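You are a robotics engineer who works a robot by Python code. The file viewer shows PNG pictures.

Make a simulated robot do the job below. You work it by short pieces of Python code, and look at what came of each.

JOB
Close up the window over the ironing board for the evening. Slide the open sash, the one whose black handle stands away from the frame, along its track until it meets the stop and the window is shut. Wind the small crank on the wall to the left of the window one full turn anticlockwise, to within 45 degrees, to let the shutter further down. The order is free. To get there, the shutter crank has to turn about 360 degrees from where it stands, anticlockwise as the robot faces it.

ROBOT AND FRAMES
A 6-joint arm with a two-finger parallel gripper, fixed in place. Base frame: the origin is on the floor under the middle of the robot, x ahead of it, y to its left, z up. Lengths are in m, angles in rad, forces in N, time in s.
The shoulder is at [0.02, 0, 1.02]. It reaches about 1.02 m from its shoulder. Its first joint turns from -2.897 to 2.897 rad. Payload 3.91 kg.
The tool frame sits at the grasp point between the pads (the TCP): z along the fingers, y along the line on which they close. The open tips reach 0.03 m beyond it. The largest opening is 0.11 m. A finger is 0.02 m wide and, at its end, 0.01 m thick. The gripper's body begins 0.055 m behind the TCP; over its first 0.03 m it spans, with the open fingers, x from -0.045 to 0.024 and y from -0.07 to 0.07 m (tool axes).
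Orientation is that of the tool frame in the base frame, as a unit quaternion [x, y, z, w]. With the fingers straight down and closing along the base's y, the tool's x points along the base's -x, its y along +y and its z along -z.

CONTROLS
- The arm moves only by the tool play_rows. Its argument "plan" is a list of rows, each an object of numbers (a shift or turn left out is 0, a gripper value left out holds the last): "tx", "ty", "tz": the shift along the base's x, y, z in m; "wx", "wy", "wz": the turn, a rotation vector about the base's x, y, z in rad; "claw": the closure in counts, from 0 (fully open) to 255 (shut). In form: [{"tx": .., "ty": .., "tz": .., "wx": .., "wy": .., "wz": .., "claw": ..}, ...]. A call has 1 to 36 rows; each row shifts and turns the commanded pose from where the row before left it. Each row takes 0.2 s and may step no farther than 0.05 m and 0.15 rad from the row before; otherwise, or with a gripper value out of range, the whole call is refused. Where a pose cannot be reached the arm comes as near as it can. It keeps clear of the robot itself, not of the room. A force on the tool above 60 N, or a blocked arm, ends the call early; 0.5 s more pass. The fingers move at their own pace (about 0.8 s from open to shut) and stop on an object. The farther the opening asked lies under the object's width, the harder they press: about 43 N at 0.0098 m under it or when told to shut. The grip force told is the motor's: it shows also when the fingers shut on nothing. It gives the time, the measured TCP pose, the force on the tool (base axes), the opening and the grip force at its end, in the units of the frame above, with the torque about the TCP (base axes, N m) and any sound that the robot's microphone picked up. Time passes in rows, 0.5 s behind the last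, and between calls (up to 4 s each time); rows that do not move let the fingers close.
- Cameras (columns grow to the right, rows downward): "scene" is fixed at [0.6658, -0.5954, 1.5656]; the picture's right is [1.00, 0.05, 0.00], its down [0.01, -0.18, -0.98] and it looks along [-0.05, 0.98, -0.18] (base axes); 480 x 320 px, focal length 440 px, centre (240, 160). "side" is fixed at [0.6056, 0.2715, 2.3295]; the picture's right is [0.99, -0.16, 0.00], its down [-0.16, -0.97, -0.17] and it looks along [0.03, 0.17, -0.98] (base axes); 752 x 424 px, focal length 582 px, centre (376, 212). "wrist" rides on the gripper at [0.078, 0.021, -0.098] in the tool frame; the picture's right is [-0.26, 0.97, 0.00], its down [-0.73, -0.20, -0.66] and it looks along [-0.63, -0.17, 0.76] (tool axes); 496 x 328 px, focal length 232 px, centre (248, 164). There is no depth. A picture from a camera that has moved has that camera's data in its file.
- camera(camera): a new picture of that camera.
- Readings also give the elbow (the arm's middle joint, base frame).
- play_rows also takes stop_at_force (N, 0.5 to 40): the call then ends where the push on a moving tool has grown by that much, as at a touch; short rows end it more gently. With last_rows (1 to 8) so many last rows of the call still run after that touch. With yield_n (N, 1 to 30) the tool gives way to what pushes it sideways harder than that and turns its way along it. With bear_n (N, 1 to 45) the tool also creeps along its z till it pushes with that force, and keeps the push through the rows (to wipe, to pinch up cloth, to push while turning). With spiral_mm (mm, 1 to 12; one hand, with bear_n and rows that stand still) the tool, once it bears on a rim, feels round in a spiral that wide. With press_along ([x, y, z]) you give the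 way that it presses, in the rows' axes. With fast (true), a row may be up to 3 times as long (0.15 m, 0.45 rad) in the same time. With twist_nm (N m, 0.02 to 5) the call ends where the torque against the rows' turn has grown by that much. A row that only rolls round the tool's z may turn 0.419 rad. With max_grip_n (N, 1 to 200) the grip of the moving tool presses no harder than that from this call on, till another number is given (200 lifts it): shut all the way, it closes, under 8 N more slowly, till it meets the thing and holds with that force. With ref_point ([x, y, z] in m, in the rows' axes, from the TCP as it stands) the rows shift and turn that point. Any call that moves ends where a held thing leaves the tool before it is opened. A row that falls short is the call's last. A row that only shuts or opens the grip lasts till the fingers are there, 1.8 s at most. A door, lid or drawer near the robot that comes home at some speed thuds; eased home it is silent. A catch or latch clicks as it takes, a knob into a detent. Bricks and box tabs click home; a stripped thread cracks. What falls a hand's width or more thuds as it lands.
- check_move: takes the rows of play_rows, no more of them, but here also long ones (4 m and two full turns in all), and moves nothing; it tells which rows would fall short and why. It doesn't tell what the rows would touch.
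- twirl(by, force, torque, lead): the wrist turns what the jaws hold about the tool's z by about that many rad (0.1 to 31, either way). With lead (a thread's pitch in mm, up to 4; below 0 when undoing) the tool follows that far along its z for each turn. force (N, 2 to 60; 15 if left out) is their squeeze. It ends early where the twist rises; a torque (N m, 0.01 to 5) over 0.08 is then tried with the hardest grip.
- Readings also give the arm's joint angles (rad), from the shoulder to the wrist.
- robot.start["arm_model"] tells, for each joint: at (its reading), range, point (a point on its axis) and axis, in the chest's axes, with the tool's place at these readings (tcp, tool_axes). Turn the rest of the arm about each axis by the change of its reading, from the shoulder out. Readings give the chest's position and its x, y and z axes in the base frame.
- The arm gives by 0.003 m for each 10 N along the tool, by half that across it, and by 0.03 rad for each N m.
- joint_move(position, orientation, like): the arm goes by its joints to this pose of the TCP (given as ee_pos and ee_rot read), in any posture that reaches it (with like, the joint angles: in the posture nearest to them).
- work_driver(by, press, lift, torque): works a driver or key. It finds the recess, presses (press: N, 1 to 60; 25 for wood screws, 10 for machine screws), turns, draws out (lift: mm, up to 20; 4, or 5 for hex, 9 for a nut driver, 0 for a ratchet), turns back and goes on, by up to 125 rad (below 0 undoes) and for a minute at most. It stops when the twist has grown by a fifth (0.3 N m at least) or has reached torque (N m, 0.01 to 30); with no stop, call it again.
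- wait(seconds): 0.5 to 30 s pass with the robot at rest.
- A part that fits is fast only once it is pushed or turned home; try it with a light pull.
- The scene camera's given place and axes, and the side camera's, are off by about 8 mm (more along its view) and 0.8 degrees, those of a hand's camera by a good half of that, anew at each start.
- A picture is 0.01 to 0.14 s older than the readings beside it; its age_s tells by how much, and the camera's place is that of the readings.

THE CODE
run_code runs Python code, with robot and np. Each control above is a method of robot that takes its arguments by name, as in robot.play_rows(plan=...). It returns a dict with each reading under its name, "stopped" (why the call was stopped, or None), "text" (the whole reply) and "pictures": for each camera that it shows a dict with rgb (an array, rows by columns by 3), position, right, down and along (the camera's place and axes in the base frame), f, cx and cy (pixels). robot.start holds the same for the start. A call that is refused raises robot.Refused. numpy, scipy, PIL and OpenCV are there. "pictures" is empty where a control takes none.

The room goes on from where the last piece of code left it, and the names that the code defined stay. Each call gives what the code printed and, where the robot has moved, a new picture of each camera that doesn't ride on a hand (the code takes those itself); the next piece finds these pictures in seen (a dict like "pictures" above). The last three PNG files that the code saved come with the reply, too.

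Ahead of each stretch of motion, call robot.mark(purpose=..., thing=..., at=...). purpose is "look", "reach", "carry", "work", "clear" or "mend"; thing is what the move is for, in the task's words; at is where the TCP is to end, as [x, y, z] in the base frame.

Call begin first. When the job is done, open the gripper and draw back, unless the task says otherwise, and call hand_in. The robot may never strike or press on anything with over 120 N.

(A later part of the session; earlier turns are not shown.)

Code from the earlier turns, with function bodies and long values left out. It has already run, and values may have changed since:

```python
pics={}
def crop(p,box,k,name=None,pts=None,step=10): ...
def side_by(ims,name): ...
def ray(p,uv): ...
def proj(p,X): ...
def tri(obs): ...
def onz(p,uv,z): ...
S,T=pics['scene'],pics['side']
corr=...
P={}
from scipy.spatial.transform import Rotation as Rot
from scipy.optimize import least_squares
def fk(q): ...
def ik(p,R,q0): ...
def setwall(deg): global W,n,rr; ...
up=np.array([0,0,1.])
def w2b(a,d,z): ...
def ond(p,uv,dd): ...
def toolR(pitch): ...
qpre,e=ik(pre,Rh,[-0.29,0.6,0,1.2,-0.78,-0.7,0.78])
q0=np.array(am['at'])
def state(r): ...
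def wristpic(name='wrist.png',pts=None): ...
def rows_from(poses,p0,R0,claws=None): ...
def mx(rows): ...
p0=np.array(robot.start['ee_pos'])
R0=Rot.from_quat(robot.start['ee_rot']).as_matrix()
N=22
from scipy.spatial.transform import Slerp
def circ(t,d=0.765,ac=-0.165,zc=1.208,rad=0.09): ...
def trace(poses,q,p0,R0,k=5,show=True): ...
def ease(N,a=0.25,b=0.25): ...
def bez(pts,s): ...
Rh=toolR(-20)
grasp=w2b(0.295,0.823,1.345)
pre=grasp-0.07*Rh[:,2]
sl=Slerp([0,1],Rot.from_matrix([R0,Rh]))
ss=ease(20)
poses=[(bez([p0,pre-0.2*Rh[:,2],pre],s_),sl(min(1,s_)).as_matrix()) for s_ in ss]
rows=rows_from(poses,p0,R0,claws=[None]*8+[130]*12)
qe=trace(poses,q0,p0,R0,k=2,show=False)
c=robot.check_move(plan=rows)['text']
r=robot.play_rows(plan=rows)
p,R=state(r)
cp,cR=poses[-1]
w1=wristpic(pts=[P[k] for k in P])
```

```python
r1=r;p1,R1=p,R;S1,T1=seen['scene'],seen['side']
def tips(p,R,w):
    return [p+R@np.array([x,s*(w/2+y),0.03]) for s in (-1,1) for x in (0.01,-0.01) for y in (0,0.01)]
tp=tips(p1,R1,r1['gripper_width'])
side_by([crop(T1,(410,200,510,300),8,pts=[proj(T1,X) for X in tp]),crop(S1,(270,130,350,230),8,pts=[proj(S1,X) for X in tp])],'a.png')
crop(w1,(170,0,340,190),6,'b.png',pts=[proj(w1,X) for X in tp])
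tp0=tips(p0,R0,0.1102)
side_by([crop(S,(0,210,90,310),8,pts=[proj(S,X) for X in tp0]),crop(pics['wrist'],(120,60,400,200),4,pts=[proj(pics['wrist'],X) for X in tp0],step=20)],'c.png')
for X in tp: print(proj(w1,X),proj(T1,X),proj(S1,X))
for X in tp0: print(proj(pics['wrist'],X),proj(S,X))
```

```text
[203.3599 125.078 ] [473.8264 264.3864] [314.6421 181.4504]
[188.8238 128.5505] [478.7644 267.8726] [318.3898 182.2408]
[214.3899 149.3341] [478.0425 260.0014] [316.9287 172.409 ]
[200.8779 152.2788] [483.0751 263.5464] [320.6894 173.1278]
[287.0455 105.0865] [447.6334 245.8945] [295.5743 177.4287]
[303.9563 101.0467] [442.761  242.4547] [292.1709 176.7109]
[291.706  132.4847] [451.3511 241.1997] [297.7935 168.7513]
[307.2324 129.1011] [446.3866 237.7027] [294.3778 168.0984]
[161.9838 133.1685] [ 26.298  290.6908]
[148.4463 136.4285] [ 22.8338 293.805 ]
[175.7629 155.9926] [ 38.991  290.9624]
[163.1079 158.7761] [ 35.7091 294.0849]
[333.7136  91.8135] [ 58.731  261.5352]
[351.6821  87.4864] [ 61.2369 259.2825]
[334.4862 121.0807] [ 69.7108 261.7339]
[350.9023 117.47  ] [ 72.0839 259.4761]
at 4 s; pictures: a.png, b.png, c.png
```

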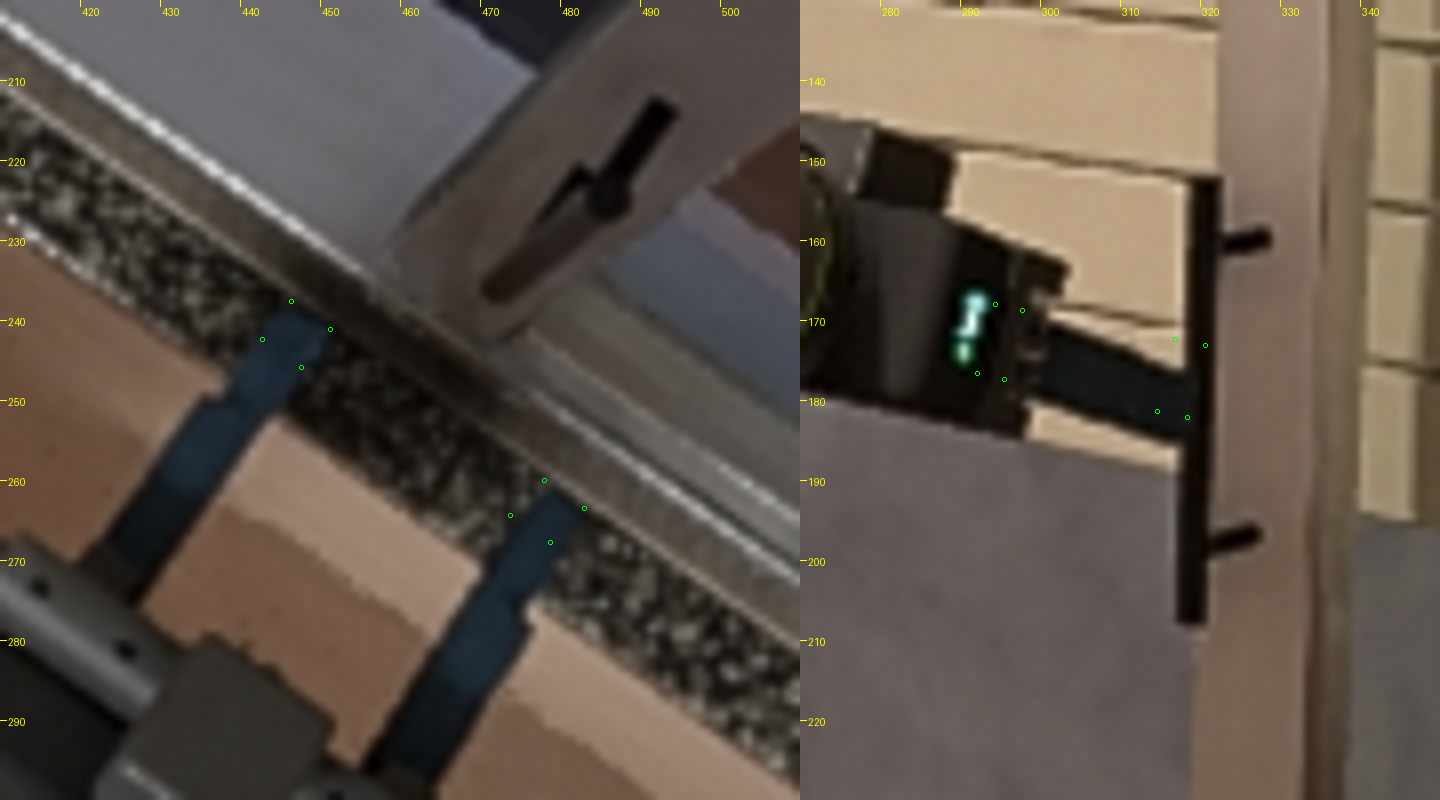

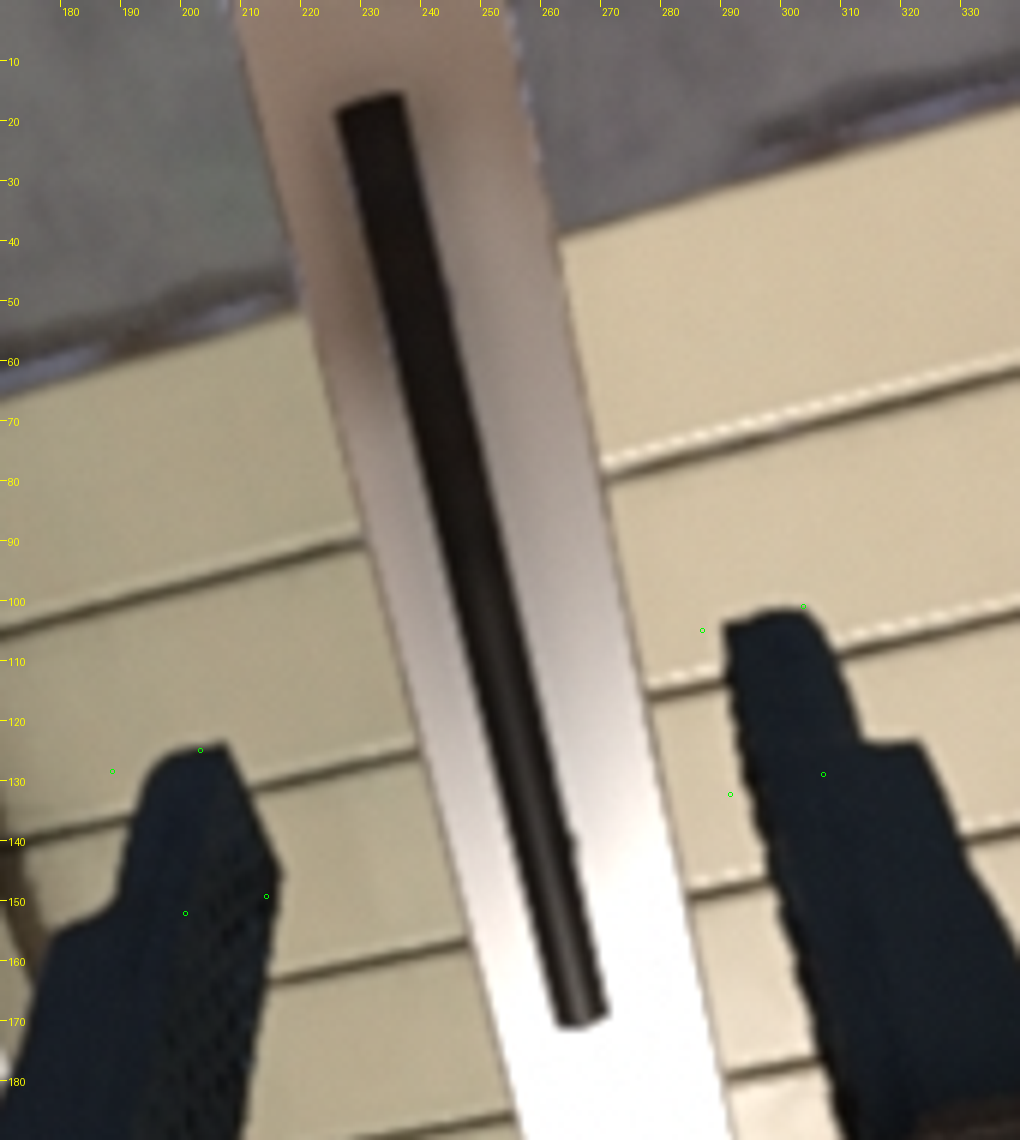

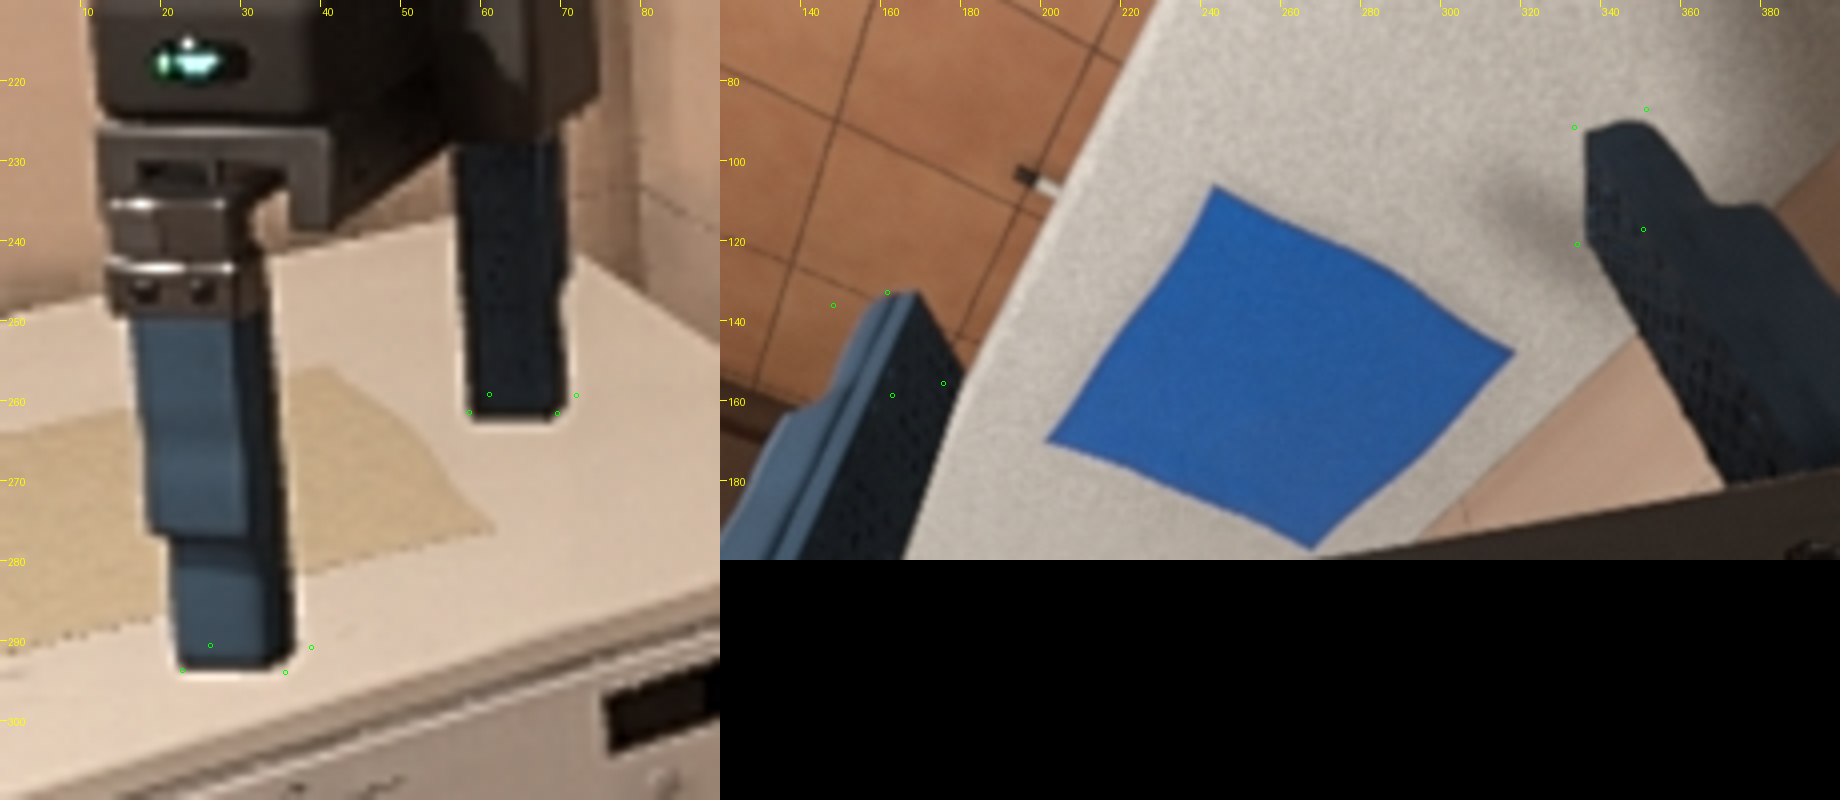

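```python
from scipy.ndimage import map_coordinates
def fitline(p,a,b,kind,hw=3,N=60):
    g=p['rgb'].astype(float).mean(2);a=np.array(a,float);b=np.array(b,float)
    t=(b-a)/np.linalg.norm(b-a);nn=np.array([-t[1],t[0]]);pts=[]
    o=np.arange(-hw,hw+.01,.1)
    for s_ in np.linspace(0,1,N):
        c=a+(b-a)*s_;v=0
        for dt in (-1,0,1):
            xy=c+dt*t+o[:,None]*nn-0.5
            v=v+map_coordinates(g,[xy[:,1],xy[:,0]],order=3,mode='nearest')
        m={'dark':-v,'bright':v,'edge':np.abs(np.gradient(v))}[kind]
        pts.append(c+o[np.argmax(m)]*nn)
    pts=np.array(pts);x=(pts-a)@t;y=(pts-a)@nn;ok=np.ones(N,bool)
    for _ in range(5):
        k=np.polyfit(x[ok],y[ok],1);res=y-np.polyval(k,x);ok=np.abs(res)<max(.2,2*res[ok].std())
    L=np.linalg.norm(b-a)
    print(kind,ok.sum(),round(res[ok].std(),2),np.round([k[1],np.polyval(k,L)],1))
    return a+nn*k[1],b+nn*np.polyval(k,L)
lines=[]
for cam,pp,a,b,kind,dr in [
 ('side',T,(346,157),(610,342),'bright','r'),('side',T,(430,56),(745,269),'edge','r'),
 ('side',T,(294,5),(332,150),'dark','z'),('side',T,(505,184),(545,144),'edge','z'),
 ('scene',S,(226,20),(226.3,250),'edge','z'),('scene',S,(400,10),(384,280),'edge','z'),
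 ('scene',S,(110,161),(186,181),'dark','r'),('scene',S,(110,209),(215,255),'dark','r'),('scene',S,(210,119.5),(105,109),'dark','r'),
 ('wrist',w1,(275,78.5),(492,22.5),'dark','r'),('wrist',w1,(318,108),(492,67),'dark','r'),('wrist',w1,(336,138),(492,106.5),'dark','r'),('wrist',w1,(3,149),(112,120),'dark','r'),('wrist',w1,(3,149),(492,22.5),'dark','r'),('wrist',w1,(3,179),(492,67),'dark','r'),
 ('wrist',w1,(211,12),(259,198),'edge','z'),('wrist',w1,(263,42),(293,192),'edge','z'),('wrist',w1,(67,5),(155,203),'edge','z')]:
    print(cam,dr,end=' ');lines.append((cam,pp,*fitline(pp,a,b,kind,hw=2.5),dr))
```

```text
side r bright 60 0.05 [0.2 0.9]
side r edge 57 0.08 [ 0.8 -0.3]
side z dark 48 0.09 [-0.6 -1.4]
side z edge 42 0.08 [-0.  -0.4]
scene z edge 60 0.08 [0.2 0.2]
scene z edge 57 0.33 [-0.4  0.5]
scene r dark 57 0.09 [-0.9  0.5]
scene r dark 53 0.09 [-1.5  0.5]
scene r dark 59 0.17 [-0.5 -0.6]
wrist r dark 58 0.12 [0.3 0.8]
wrist r dark 59 0.08 [-0.4  0.8]
wrist r dark 60 0.05 [1.3 1. ]
wrist r dark 57 0.1 [-0.1  0.9]
wrist r dark 46 0.1 [-0.1  0.6]
wrist r dark 44 0.07 [0.6 0.8]
wrist z edge 60 0.56 [ 0.1 -0.9]
wrist z edge 52 0.36 [-0.4  1.3]
wrist z edge 40 0.09 [0.5 1.4]
at 4 s; pictures: none, as the robot has not moved
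```

```python
def corrcam(p,c):
    M=np.array([p['right'],p['down'],p['along']]).T
    M2=M@Rot.from_rotvec(c[3:]).as_matrix()
    q=dict(p);q.update(position=p['position']+M@c[:3],right=M2[:,0],down=M2[:,1],along=M2[:,2]);return q
known=[('wrist',w1,tp[0],(207.5,123.5),1),('wrist',w1,tp[2],(217.3,146),1.5),('wrist',w1,tp[4],(290.5,103.7),1),
('wrist',pics['wrist'],tp0[0],(169.3,132.5),2),('wrist',pics['wrist'],tp0[4],(336,92.7),2),('wrist',pics['wrist'],tp0[6],(336.3,120),2),
('side',T1,(tp[2]+tp[3])/2,(480.6,262.3),.7),('side',T1,(tp[6]+tp[7])/2,(448.7,239.8),.7),
('scene',S,(tp0[1]+tp0[3])/2,(28.2,293.6),.7),('scene',S,(tp0[4]+tp0[6])/2,(64.2,262.6),.7),
('scene',S1,p1+R1@np.array([0,-0.0267-0.006,0.02]),(315,180.5),np.array([5,.7]))]
obs={k:[('scene',S,a,.6),('side',T,b,.7)] for k,(a,b) in corr.items()}
obs['h_top'].append(('wrist',w1,(266.9,169.7),1));obs['h_bot'].append(('wrist',w1,(231.6,17.2),1))
obs['cloth1']=[('side',T,(402.5,348.5),1),('wrist',pics['wrist'],(318.7,148),1)]
obs['cloth2']=[('side',T,(481.5,411),1),('wrist',pics['wrist'],(268,197.5),1)]
def bundle():
    global C,PB
    keys=list(obs);ci={'scene':0,'side':1,'wrist':2}
    x0=np.r_[np.zeros(18),np.radians(45),np.concatenate([tri([(o[1],o[2]) for o in obs[k]])[0] for k in keys])]
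    def f(x):
        c=x[:18].reshape(3,6);th=x[18];X=x[19:].reshape(-1,3);res=[]
        for i,sc in enumerate((1,1,.55)): res+=list(c[i]/(sc*np.array([.005,.005,.008,.008,.008,.008])))
        for cam,pp,Xk,uv,sg in known: res+=list((proj(corrcam(pp,c[ci[cam]]),Xk)-uv)/sg)
        for k,Xk in zip(keys,X):
            for cam,pp,uv,sg in obs[k]: res+=list((proj(corrcam(pp,c[ci[cam]]),Xk)-uv)/sg)
        for cam,pp,a,b,dr in lines:
            q=corrcam(pp,c[ci[cam]]);nn=np.cross(ray(q,a)[1],ray(q,b)[1]);L=np.linalg.norm(nn);nn/=L
            d=up if dr=='z' else np.array([np.sin(th),-np.cos(th),0])
            res.append(nn@d/np.hypot(0.4/q['f']/L,0.002 if cam=='wrist' else 0.0005))
        return np.array(res)
    s=least_squares(f,x0,loss='soft_l1',x_scale=0.01)
    sd=np.sqrt(np.diag(np.linalg.inv(s.jac.T@s.jac)))
    C={k:s.x[6*i:6*i+6] for k,i in ci.items()};print(C,'cost',s.cost,'angle',np.degrees(s.x[18]),np.degrees(sd[18]))
    print('line res',np.round(s.fun[-len(lines):],1))
    PB={k:s.x[19+3*i:22+3*i] for i,k in enumerate(keys)}
    return np.degrees(s.x[18]),{k:sd[19+3*i:22+3*i] for i,k in enumerate(keys)}
ang,sd=bundle();setwall(ang)
for k in PB: print(k,W@PB[k],sd[k])
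```

```text
{'scene': array([ 0.0035,  0.0056, -0.0046,  0.0128, -0.003 , -0.0051]), 'side': array([ 0.001 , -0.0022, -0.0028, -0.0016, -0.0012, -0.0009]), 'wrist': array([-0.0024,  0.0013, -0.0033, -0.0011,  0.0008, -0.0013])} cost 12.352578552026113 angle 44.89895147881008 0.28366856464978113
line res [ 0.4 -0.4 -0.5 -0.  -0.2 -0.3  0.  -0.1 -0.1  0.4  0.1 -0.1  0.  -0.1
 -0.1  1.8 -3.1  0.1]
knob_tip [-0.1642  0.7616  1.3095] [0.0021 0.0034 0.0025]
knob_base [-0.1631  0.805   1.3102] [0.0022 0.0035 0.0026]
hub [-0.163   0.8075  1.2167] [0.0023 0.0036 0.0028]
box_tr_front [-0.1244  0.8238  1.268 ] [0.002  0.0033 0.0027]
box_tr_back [-0.1252  0.8479  1.268 ] [0.002  0.0034 0.0027]
box_br_front [-0.1254  0.8235  1.1712] [0.002  0.0034 0.0029]
box_br_back [-0.1247  0.848   1.1712] [0.0021 0.0035 0.0029]
h_top [0.2941 0.839  1.4126] [0.0012 0.0011 0.0011]
h_bot [0.2939 0.8369 1.2854] [0.0013 0.0012 0.001 ]
post_top_base [0.294  0.8662 1.3929] [0.0013 0.0015 0.0019]
post_bot_base [0.2936 0.8658 1.3054] [0.0015 0.0016 0.002 ]
sill_front [-0.0724  0.8226  1.047 ] [0.002  0.0034 0.0031]
sill_back [-0.0728  0.8492  1.0469] [0.002  0.0034 0.0032]
frame_in [-0.0307  0.8627  1.0718] [0.002  0.0032 0.003 ]
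frame_in_back [-0.029   0.9352  1.0726] [0.002  0.0033 0.0032]
cloth1 [0.3351 0.5923 0.8719] [0.0032 0.0024 0.0065]
cloth2 [0.5731 0.5843 0.8744] [0.004  0.0029 0.007 ]
at 4 s; pictures: none, as the robot has not moved
```

```python
Rh=toolR(-20);grasp=w2b(0.294,0.825,1.353)
def line(pa,Ra,pb,Rb,ss):
    sl=Slerp([0,1],Rot.from_matrix([Ra,Rb]));return [(pa+(pb-pa)*s_,sl(min(1,s_)).as_matrix()) for s_ in ss]
print(W@cp,W@p1)
off=p1-cp
poses=line(cp,cR,grasp-off*0.7,Rh,ease(6,.3,.5))
rows=rows_from(poses,cp,cR)
robot.mark(purpose='reach',thing='black handle of the open sash',at=grasp.tolist())
r=robot.play_rows(plan=rows);p,R=state(r);cp,cR=poses[-1]
w2=wristpic('a.png');r2=r
if r['stopped'] is None and np.linalg.norm(r['wrist_force'])<5:
    r=robot.play_rows(plan=[dict(claw=255)],max_grip_n=30);p,R=state(r);print(r['text'])
w3=wristpic()
```

```text
[0.2937 0.7577 1.3689] [0.2927 0.76   1.3704]
t 6.1 stopped None | w [0.2952 0.8247 1.3541] z [ 0.0026  0.9383 -0.3458] y [-1.      0.002  -0.0022] | F [-0.5657 -0.001   0.    ] T [-0.0142  0.0141 -0.01  ] | width 0.0534 0.0 q [-0.358, 0.834, 0.0, 0.41, 0.571, 0.799, -0.579]
t 7.8 stopped None | w [0.2947 0.8247 1.3542] z [ 0.003   0.9379 -0.3468] y [-1.      0.0026 -0.0017] | F [-1.2022  0.0686 -0.2   ] T [ 0.0142 -0.0283 -0.04  ] | width 0.0098 20.1 q [-0.358, 0.833, 0.0, 0.41, 0.571, 0.799, -0.578]
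time: 7.8
ee_pos: [0.7922, 0.3734, 1.3542]
ee_rot: [-0.313, 0.759, 0.217, 0.529]
wrist_force: [-0.8, 0.9, -0.2]
mean force: [-0.07, -0.01, -0.02]
wrist_torque: [-0.01, -0.03, -0.04]
gripper_width: 0.0098
finger_force: 20.1
joint angles: [-0.358, 0.833, 0.0, 0.41, 0.571, 0.799, -0.578]
elbow: [0.291, 0.1029, 1.3235]
joints allow a turn about the tool's z of: [3.491, -2.443]
chest position: [0.0004, 0.0007, 1.0207]
chest axes: [[1.0, 0.0, 0.0], [0.0, 1.0, 0.0], [0.0, 0.0, 1.0]]
at 8 s; pictures: scene, side, a.png, wrist.png
```

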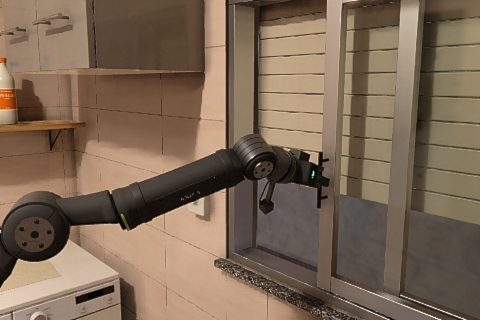

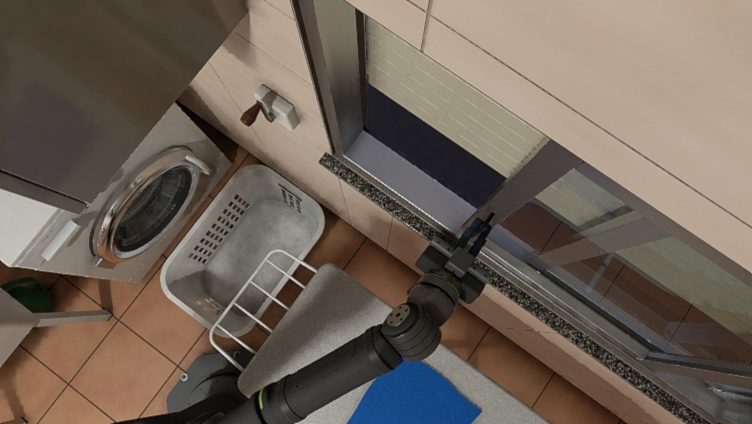

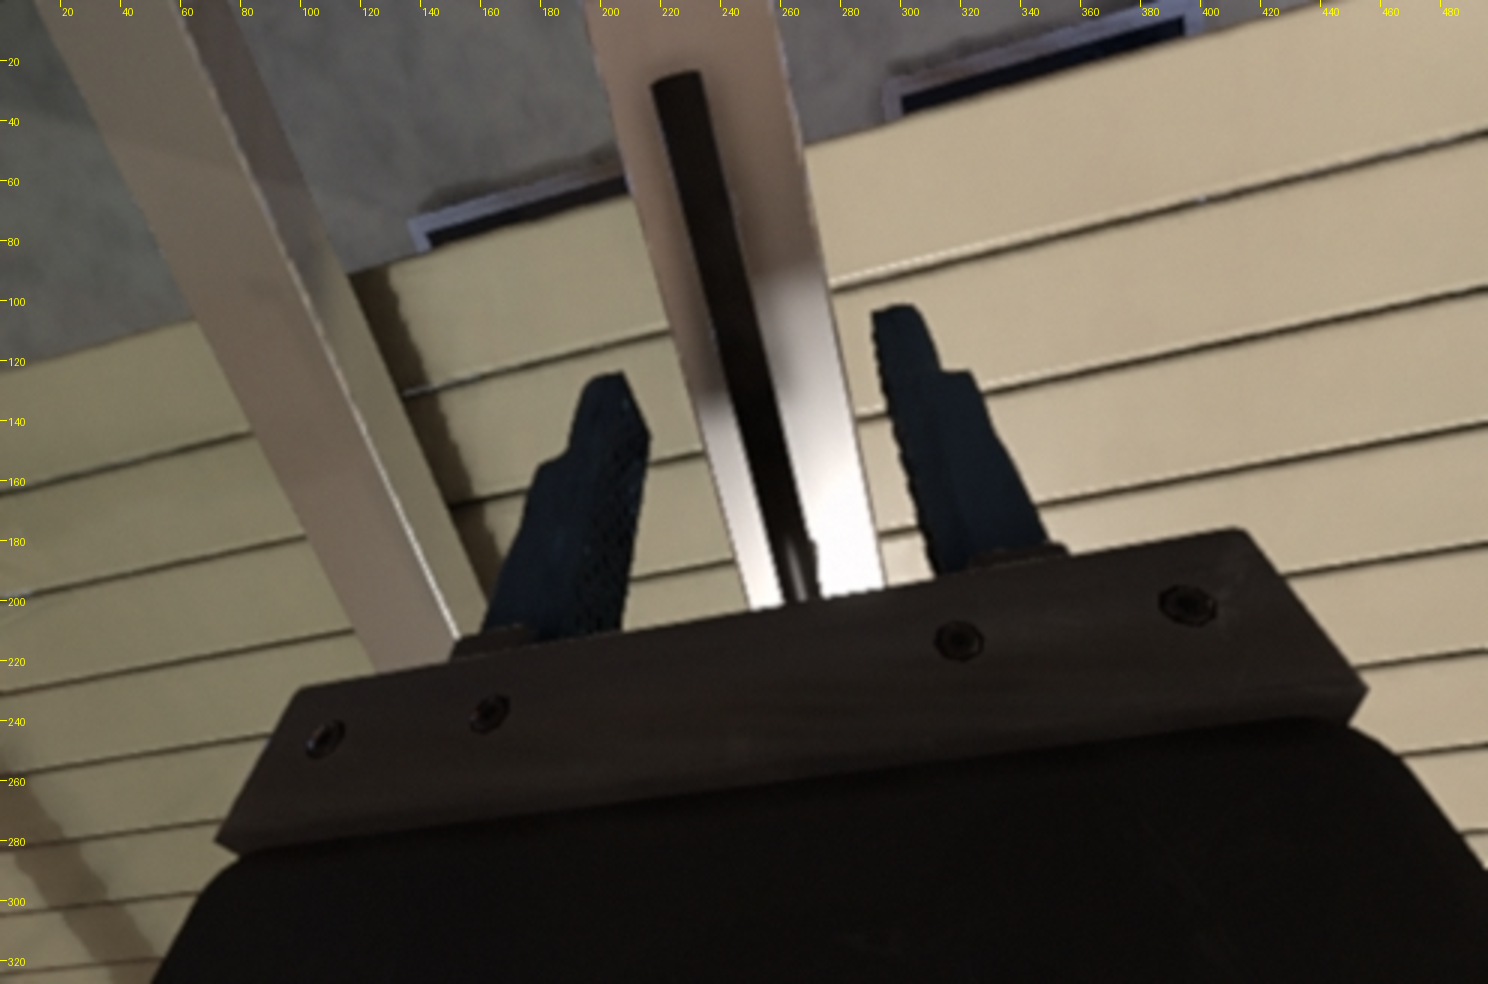

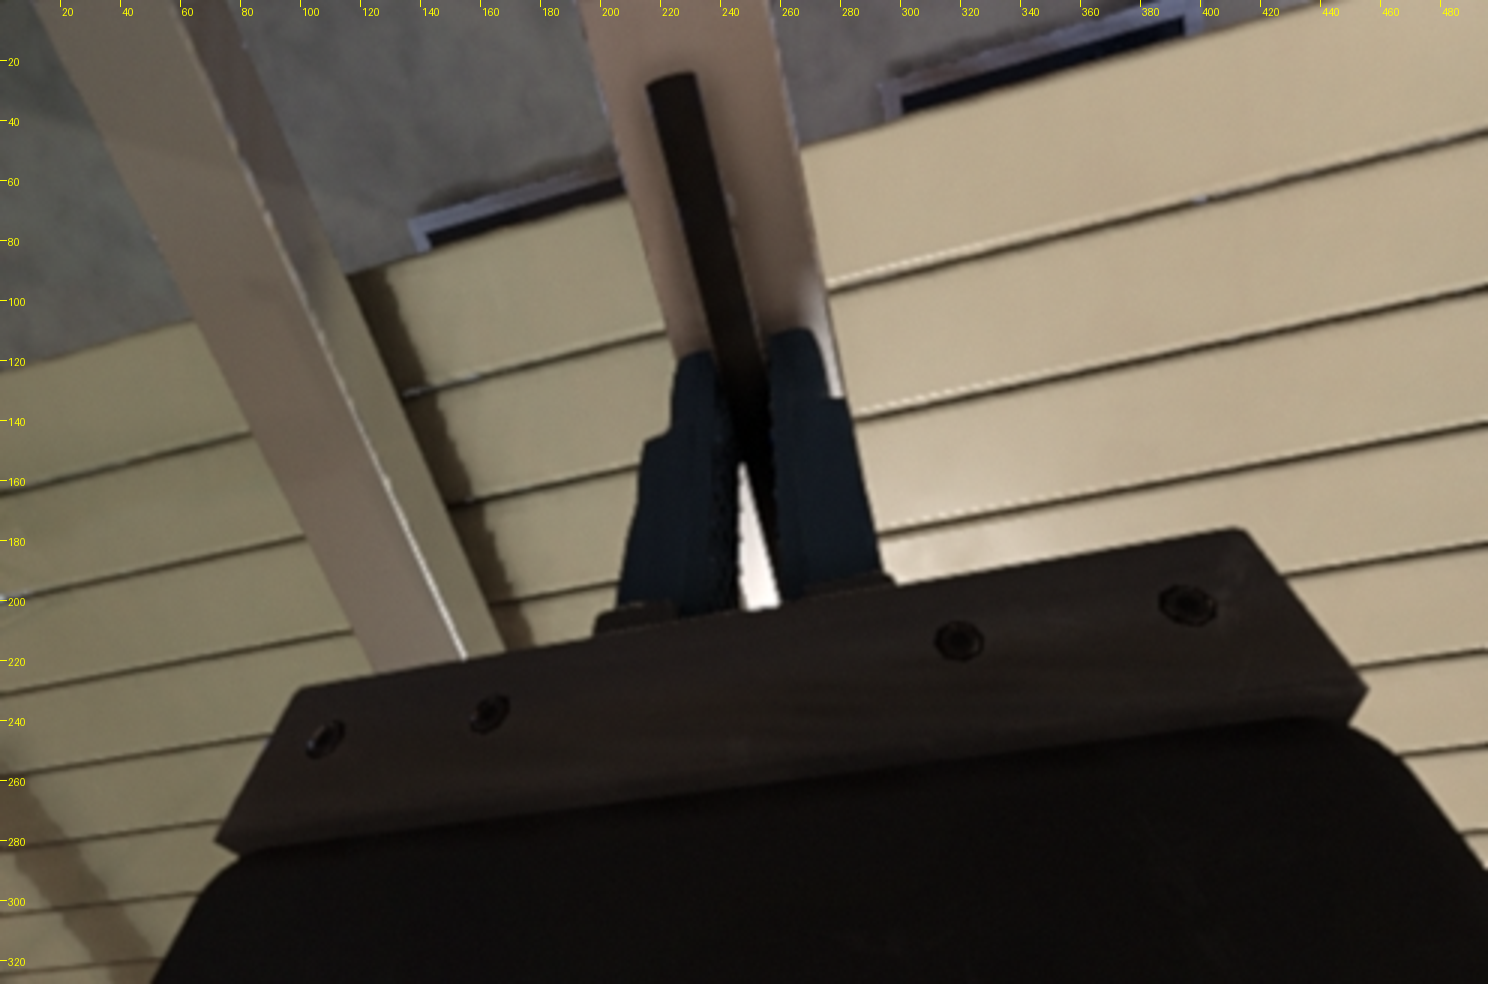

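```python
robot.mark(purpose='work',thing='open sash',at=(grasp-0.305*rr).tolist())
poses=line(cp,cR,cp-0.28*rr,cR,ease(20,.3,.3))
rows=rows_from(poses,cp,cR);print(mx(rows))
r=robot.play_rows(plan=rows);p,R=state(r);cp,cR=poses[-1];print(r['text'])
w4=wristpic()
```

```text
(np.float64(0.020000000000000077), np.float64(8.049747482365077e-17))
t 12.2 stopped None | w [0.0198 0.8244 1.354 ] z [ 0.0083  0.9387 -0.3447] y [-1.      0.0086 -0.0007] | F [ 6.9396 -5.6446  0.4   ] T [ 0.0849  0.0001 -0.22  ] | width 0.0098 26.2 q [-0.78, 0.62, 0.0, 0.764, -0.009, 0.539, 0.007]
time: 12.2
ee_pos: [0.5979, 0.5679, 1.354]
ee_rot: [-0.31, 0.759, 0.216, 0.53]
wrist_force: [0.9, -8.9, 0.4]
wrist_torque: [0.06, -0.06, -0.22]
gripper_width: 0.0098
finger_force: 26.2
joint angles: [-0.78, 0.62, 0.0, 0.764, -0.009, 0.539, 0.007]
elbow: [0.1781, 0.1549, 1.3804]
joints allow a turn about the tool's z of: [2.967, -2.967]
chest position: [0.0004, 0.0004, 1.0207]
chest axes: [[1.0, 0.0, 0.0], [0.0, 1.0, 0.0003], [0.0, -0.0003, 1.0]]
at 12 s; pictures: scene, side, wrist.png
```

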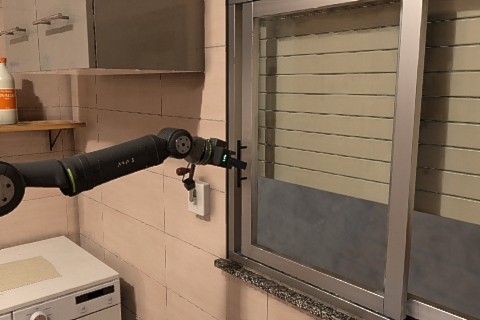

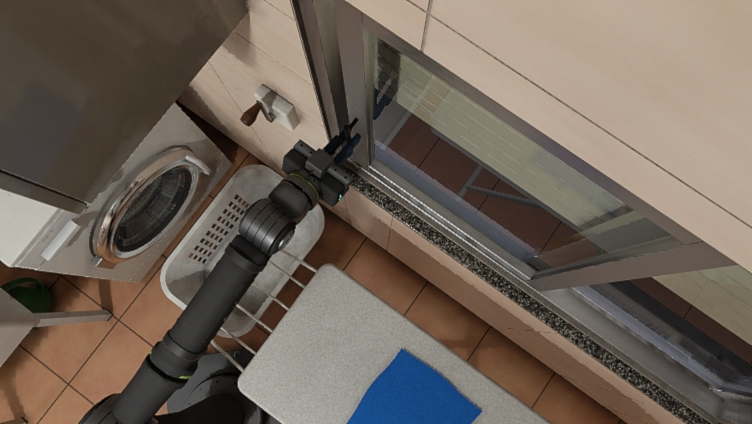

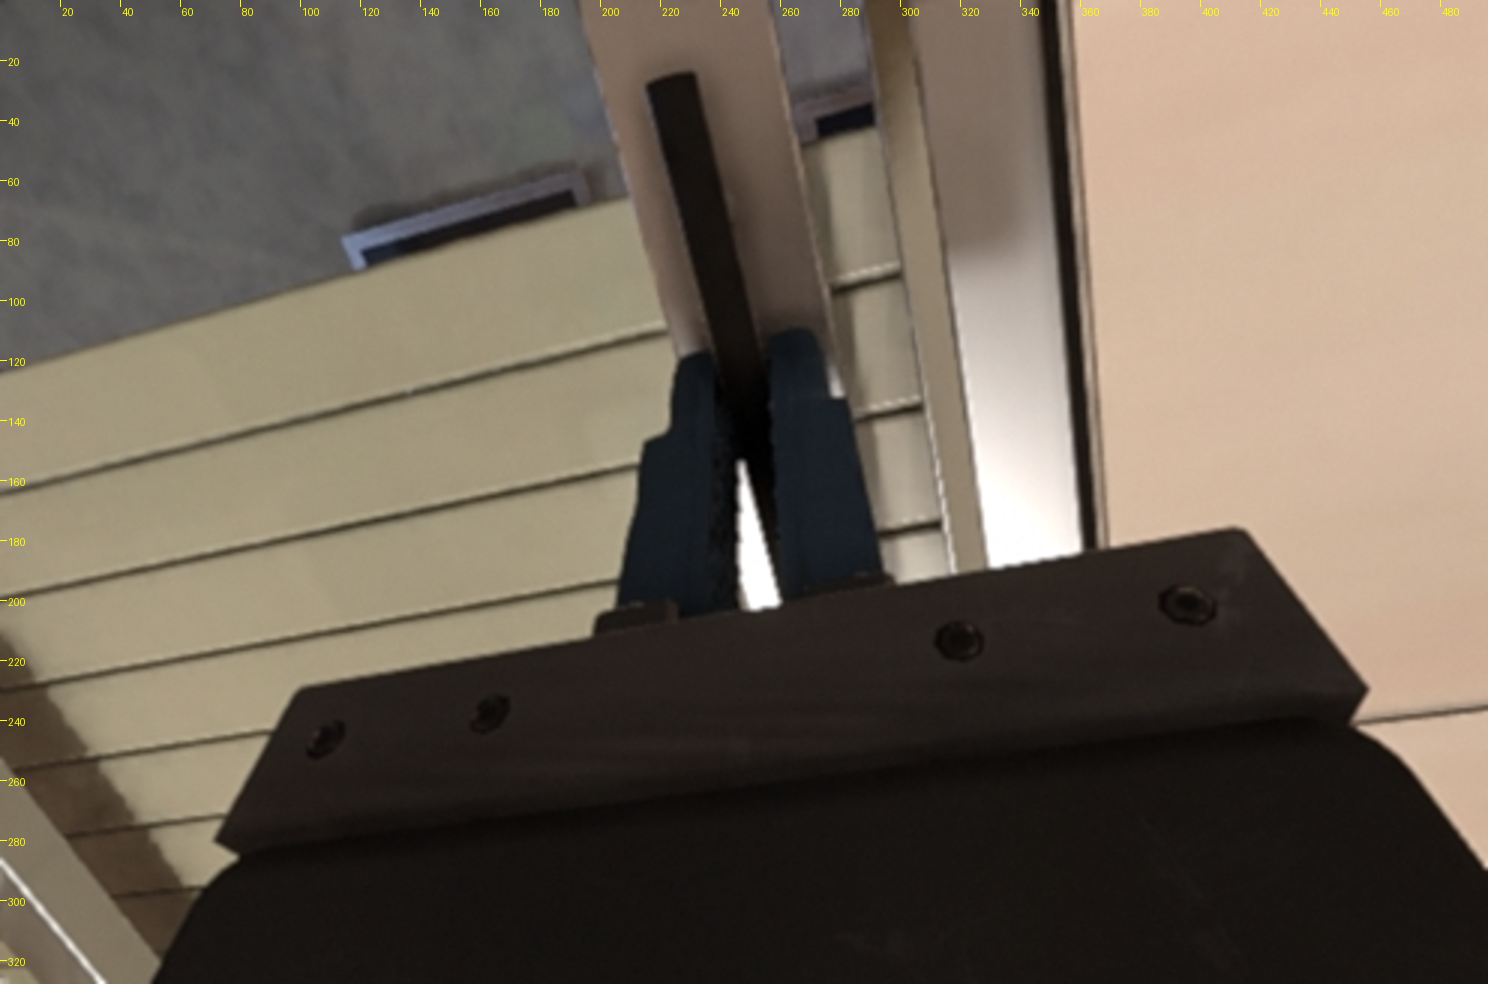

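```python
q=corrcam(w4,C['wrist']);print('gap',W@ond(q,(277,95),0.865),W@ond(q,(315.5,87),0.865))
robot.mark(purpose='work',thing='open sash',at=(p-0.03*rr).tolist())
d=-0.003*rr-0.00008*n
r=robot.play_rows(plan=[dict(tx=d[0],ty=d[1])]*15,stop_at_force=12);p,R=state(r);print(r['text'])
w5=wristpic()
```

```text
gap [-0.0009  0.865   1.3282] [-0.0262  0.865   1.3291]
t 14.8 stopped stopped in row 11: the force on the tool changed by as much as was asked; the commanded pose now lies on the row's line, as far along as the tool got | w [-0.005   0.8246  1.3524] z [ 0.0073  0.9385 -0.3451] y [-1.      0.0071 -0.0018] | F [ 1.6986 -0.8455  1.9   ] T [ 0.0353  0.0354 -0.09  ] | width 0.0098 26.3 q [-0.817, 0.62, 0.0, 0.764, -0.072, 0.541, 0.075]
heard thud
time: 14.8
ee_pos: [0.5806, 0.5856, 1.3524]
ee_rot: [-0.311, 0.759, 0.216, 0.53]
wrist_force: [0.6, -1.8, 1.9]
wrist_torque: [0.05, 0.0, -0.09]
gripper_width: 0.0098
finger_force: 26.3
joint angles: [-0.817, 0.62, 0.0, 0.764, -0.072, 0.541, 0.075]
elbow: [0.1686, 0.1574, 1.3798]
joints allow a turn about the tool's z of: [2.967, -2.967]
chest position: [0.0004, 0.0006, 1.0207]
chest axes: [[1.0, 0.0001, 0.0], [-0.0001, 1.0, 0.0001], [0.0, -0.0001, 1.0]]
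heard: thud
stopped in row 11: the force on the tool changed by as much as was asked; the commanded pose now lies on the row's line, as far along as the tool got
at 15 s; pictures: scene, side, wrist.png
```

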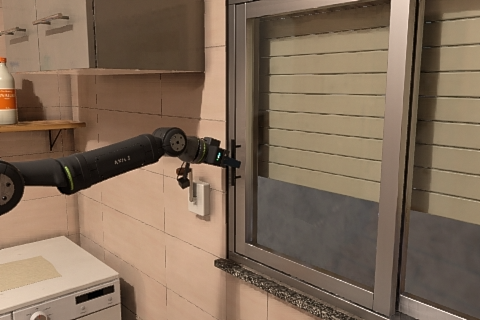

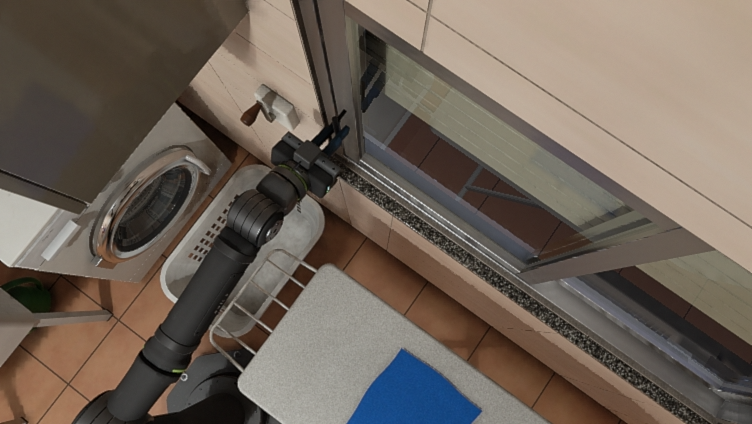

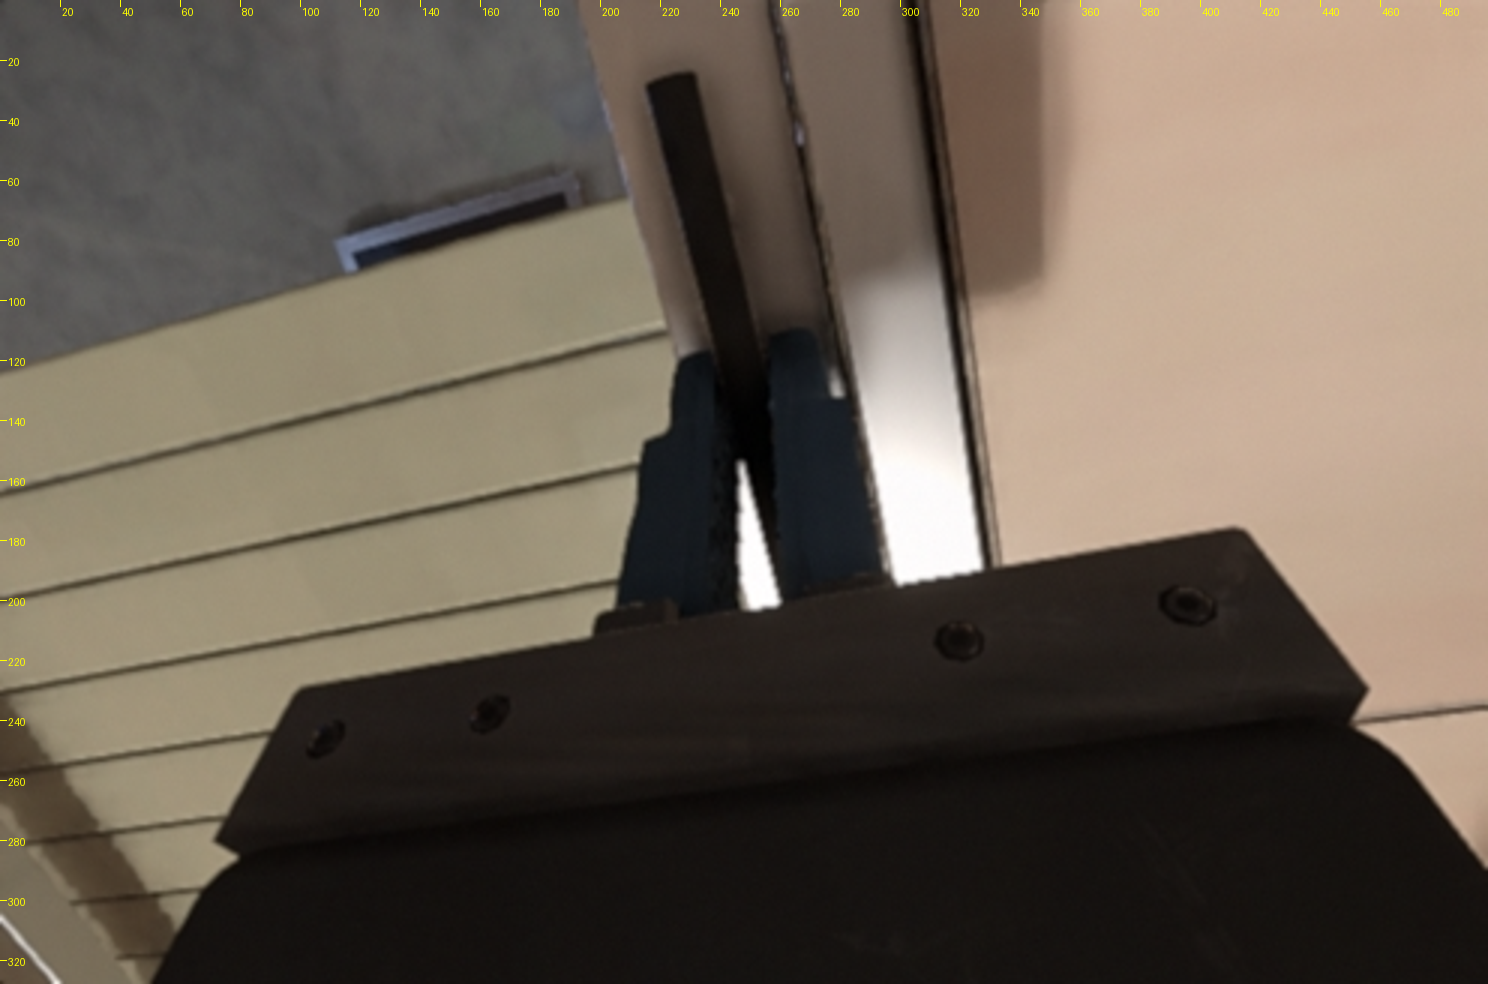

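```python
p5,R5=p,R
Rc=toolR(0)
cp,cR=p.copy(),Rh
prec=w2b(-0.164,0.700,1.310)
ss=ease(20,.2,.35)
ctrl=[cp,w2b(-0.005,0.70,1.365),w2b(-0.15,0.63,1.32),prec]
sm=lambda x:(lambda y:y*y*(3-2*y))(np.clip(x,0,1))
tt=np.linspace(0,1,400);B=np.array([bez(ctrl,t) for t in tt]);L=np.r_[0,np.cumsum(np.linalg.norm(np.diff(B,axis=0),axis=1))];print(L[-1])
poses=[(bez(ctrl,np.interp(s_*L[-1],L,tt)),toolR(-20*(1-sm(((i+1)/20-0.4)/0.6)))) for i,s_ in enumerate(ss)]
qe=trace(poses,np.array(r['joint angles']),cp,cR,k=2)
rows=[dict(claw=175)]+rows_from(poses,cp,cR,claws=[None]*6+[130]*14);print(mx(rows))
print(robot.check_move(plan=rows)['text'])
```

```text
0.2687690436229933
[-0.005   0.8223  1.3526] [-0.8148  0.6123  0.      0.779  -0.0578  0.5295  0.0606] 0.0
[-0.0053  0.8154  1.3532] [-0.8155  0.5923  0.      0.8082 -0.0602  0.5204  0.0631] 0.0
[-0.0063  0.8039  1.354 ] [-0.818   0.5598  0.      0.8554 -0.0665  0.5059  0.0699] 0.0
[-0.0093  0.788   1.3546] [-0.824   0.5163  0.      0.9181 -0.0809  0.4872  0.0853] 0.0
[-0.0147  0.7702  1.3544] [-0.8348  0.4697  0.      0.985  -0.1065  0.4679  0.1126] 0.0
[-0.0221  0.7533  1.3535] [-0.8498  0.427   0.      1.0466 -0.1429  0.4511  0.1514] 0.0
[-0.0313  0.7373  1.3518] [-0.8691  0.3884  0.      1.1027 -0.1905  0.437   0.2023] 0.0
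[-0.0422  0.7225  1.3494] [-0.8924  0.3545  0.      1.1531 -0.2494  0.426   0.2652] 0.0
[-0.0545  0.709   1.3464] [-0.9197  0.3246  0.      1.2022 -0.3272  0.4088  0.3478] 0.0
[-0.0682  0.6971  1.3428] [-0.9507  0.2987  0.      1.2527 -0.4391  0.3799  0.4648] 0.0
[-0.0831  0.6869  1.3386] [-0.985   0.2787  0.      1.3018 -0.5976  0.3471  0.6285] 0.0
[-0.0991  0.6789  1.3338] [-1.0218  0.2665  0.      1.3464 -0.8126  0.3195  0.8486] 0.0
[-0.116   0.6736  1.3284] [-1.0599  0.2645  0.      1.3828 -1.0758  0.3074  1.1167] 0.0
[-0.1322  0.6723  1.323 ] [-1.0942  0.2744  0.      1.4066 -1.3436  0.314   1.388 ] 0.0
[-0.1456  0.6754  1.3182] [-1.1193  0.2944  0.      1.4165 -1.574   0.3326  1.6198] 0.0
[-0.1549  0.6818  1.3145] [-1.1335  0.3199  0.      1.4153 -1.7559  0.3547  1.8008] 0.0
[-0.1602  0.689   1.3121] [-1.1388  0.3442  0.      1.4092 -1.8941  0.3749  1.9366] 0.0
[-0.1627  0.6949  1.3108] [-1.1395  0.363   0.      1.4033 -1.9933  0.3919  2.0331] 0.0
[-0.1637  0.6987  1.3102] [-1.1389  0.3747  0.      1.3996 -2.0544  0.4038  2.0922] 0.0
[-0.164  0.7    1.31 ] [-1.1385  0.3787  0.      1.3984 -2.0756  0.4083  2.1127] 0.0
(np.float64(0.01852597875035108), np.float64(0.04322921989893368))
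every row is in reach
at 15 s; pictures: scene, side
```

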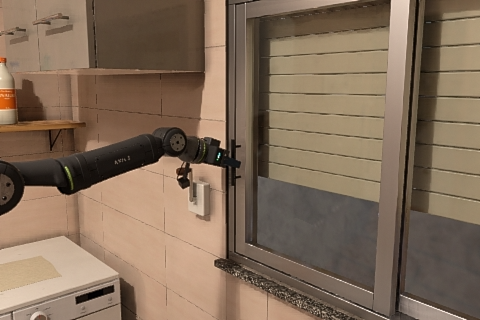

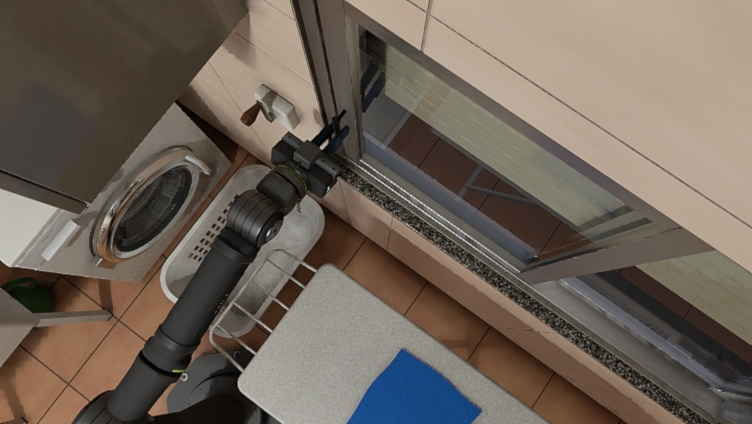

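```python
back=w2b(-0.012,0.765,1.355)
robot.mark(purpose='clear',thing='black handle of the sash',at=back.tolist())
poses=[(bez([cp,w2b(-0.005,0.785,1.355),back],s_),Rh) for s_ in ease(4,.4,.2)]
r=robot.play_rows(plan=[dict(claw=175)]+rows_from(poses,cp,cR));p,R=state(r);cp,cR=poses[-1]
w6=wristpic('a.png')
assert r['stopped'] is None
ctrl=[cp,w2b(-0.035,0.69,1.355),w2b(-0.155,0.645,1.318),prec]
B=np.array([bez(ctrl,t) for t in tt]);L=np.r_[0,np.cumsum(np.linalg.norm(np.diff(B,axis=0),axis=1))]
N=18
poses=[(bez(ctrl,np.interp(s_*L[-1],L,tt)),toolR(-20*(1-sm(((i+1)/N-0.2)/0.8)))) for i,s_ in enumerate(ease(N,.12,.4))]
rows=rows_from(poses,cp,cR,claws=[130]*N)
qe=trace(poses,np.array(r['joint angles']),cp,cR,k=2,show=False);print(qe)
assert robot.check_move(plan=rows)['text']=='every row is in reach'
robot.mark(purpose='reach',thing='knob of the shutter crank',at=w2b(-0.164,0.765,1.31).tolist())
r=robot.play_rows(plan=rows);p,R=state(r);cp,cR=poses[-1];print(r['text'])
w7=wristpic()
```

```text
t 16.7 stopped None | w [-0.0139  0.7637  1.3556] z [ 0.0011  0.9385 -0.3452] y [-1.      0.0009 -0.0007] | F [ 0.2133 -0.636  -0.2   ] T [-0.0141 -0.      0.04  ] | width 0.0348 0.1 q [-0.833, 0.454, 0.0, 1.004, -0.103, 0.466, 0.108]
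[-1.1385  0.3787  0.      1.3984 -2.0756  0.4083  2.1127]
t 20.7 stopped None | w [-0.1639  0.6995  1.3086] z [ 0.0019  1.     -0.0032] y [-1.      0.0019 -0.0002] | F [-0.0696 -0.6365 -0.2   ] T [-0.0071 -0.0071  0.    ] | width 0.0537 0.1 q [-1.14, 0.38, 0.0, 1.398, -2.065, 0.41, 2.103]
time: 20.7
ee_pos: [0.3798, 0.6099, 1.3086]
ee_rot: [-0.27, 0.655, 0.269, 0.653]
wrist_force: [-0.5, -0.4, -0.2]
wrist_torque: [-0.01, 0.0, 0.0]
gripper_width: 0.0537
finger_force: 0.1
joint angles: [-1.14, 0.38, 0.0, 1.398, -2.065, 0.41, 2.103]
elbow: [0.0707, 0.1153, 1.4236]
joints allow a turn about the tool's z of: [0.873, -5.061]
chest position: [0.0004, 0.0007, 1.0207]
chest axes: [[1.0, 0.0, 0.0], [0.0, 1.0, 0.0], [0.0, 0.0, 1.0]]
at 21 s; pictures: scene, side, a.png, wrist.png
```

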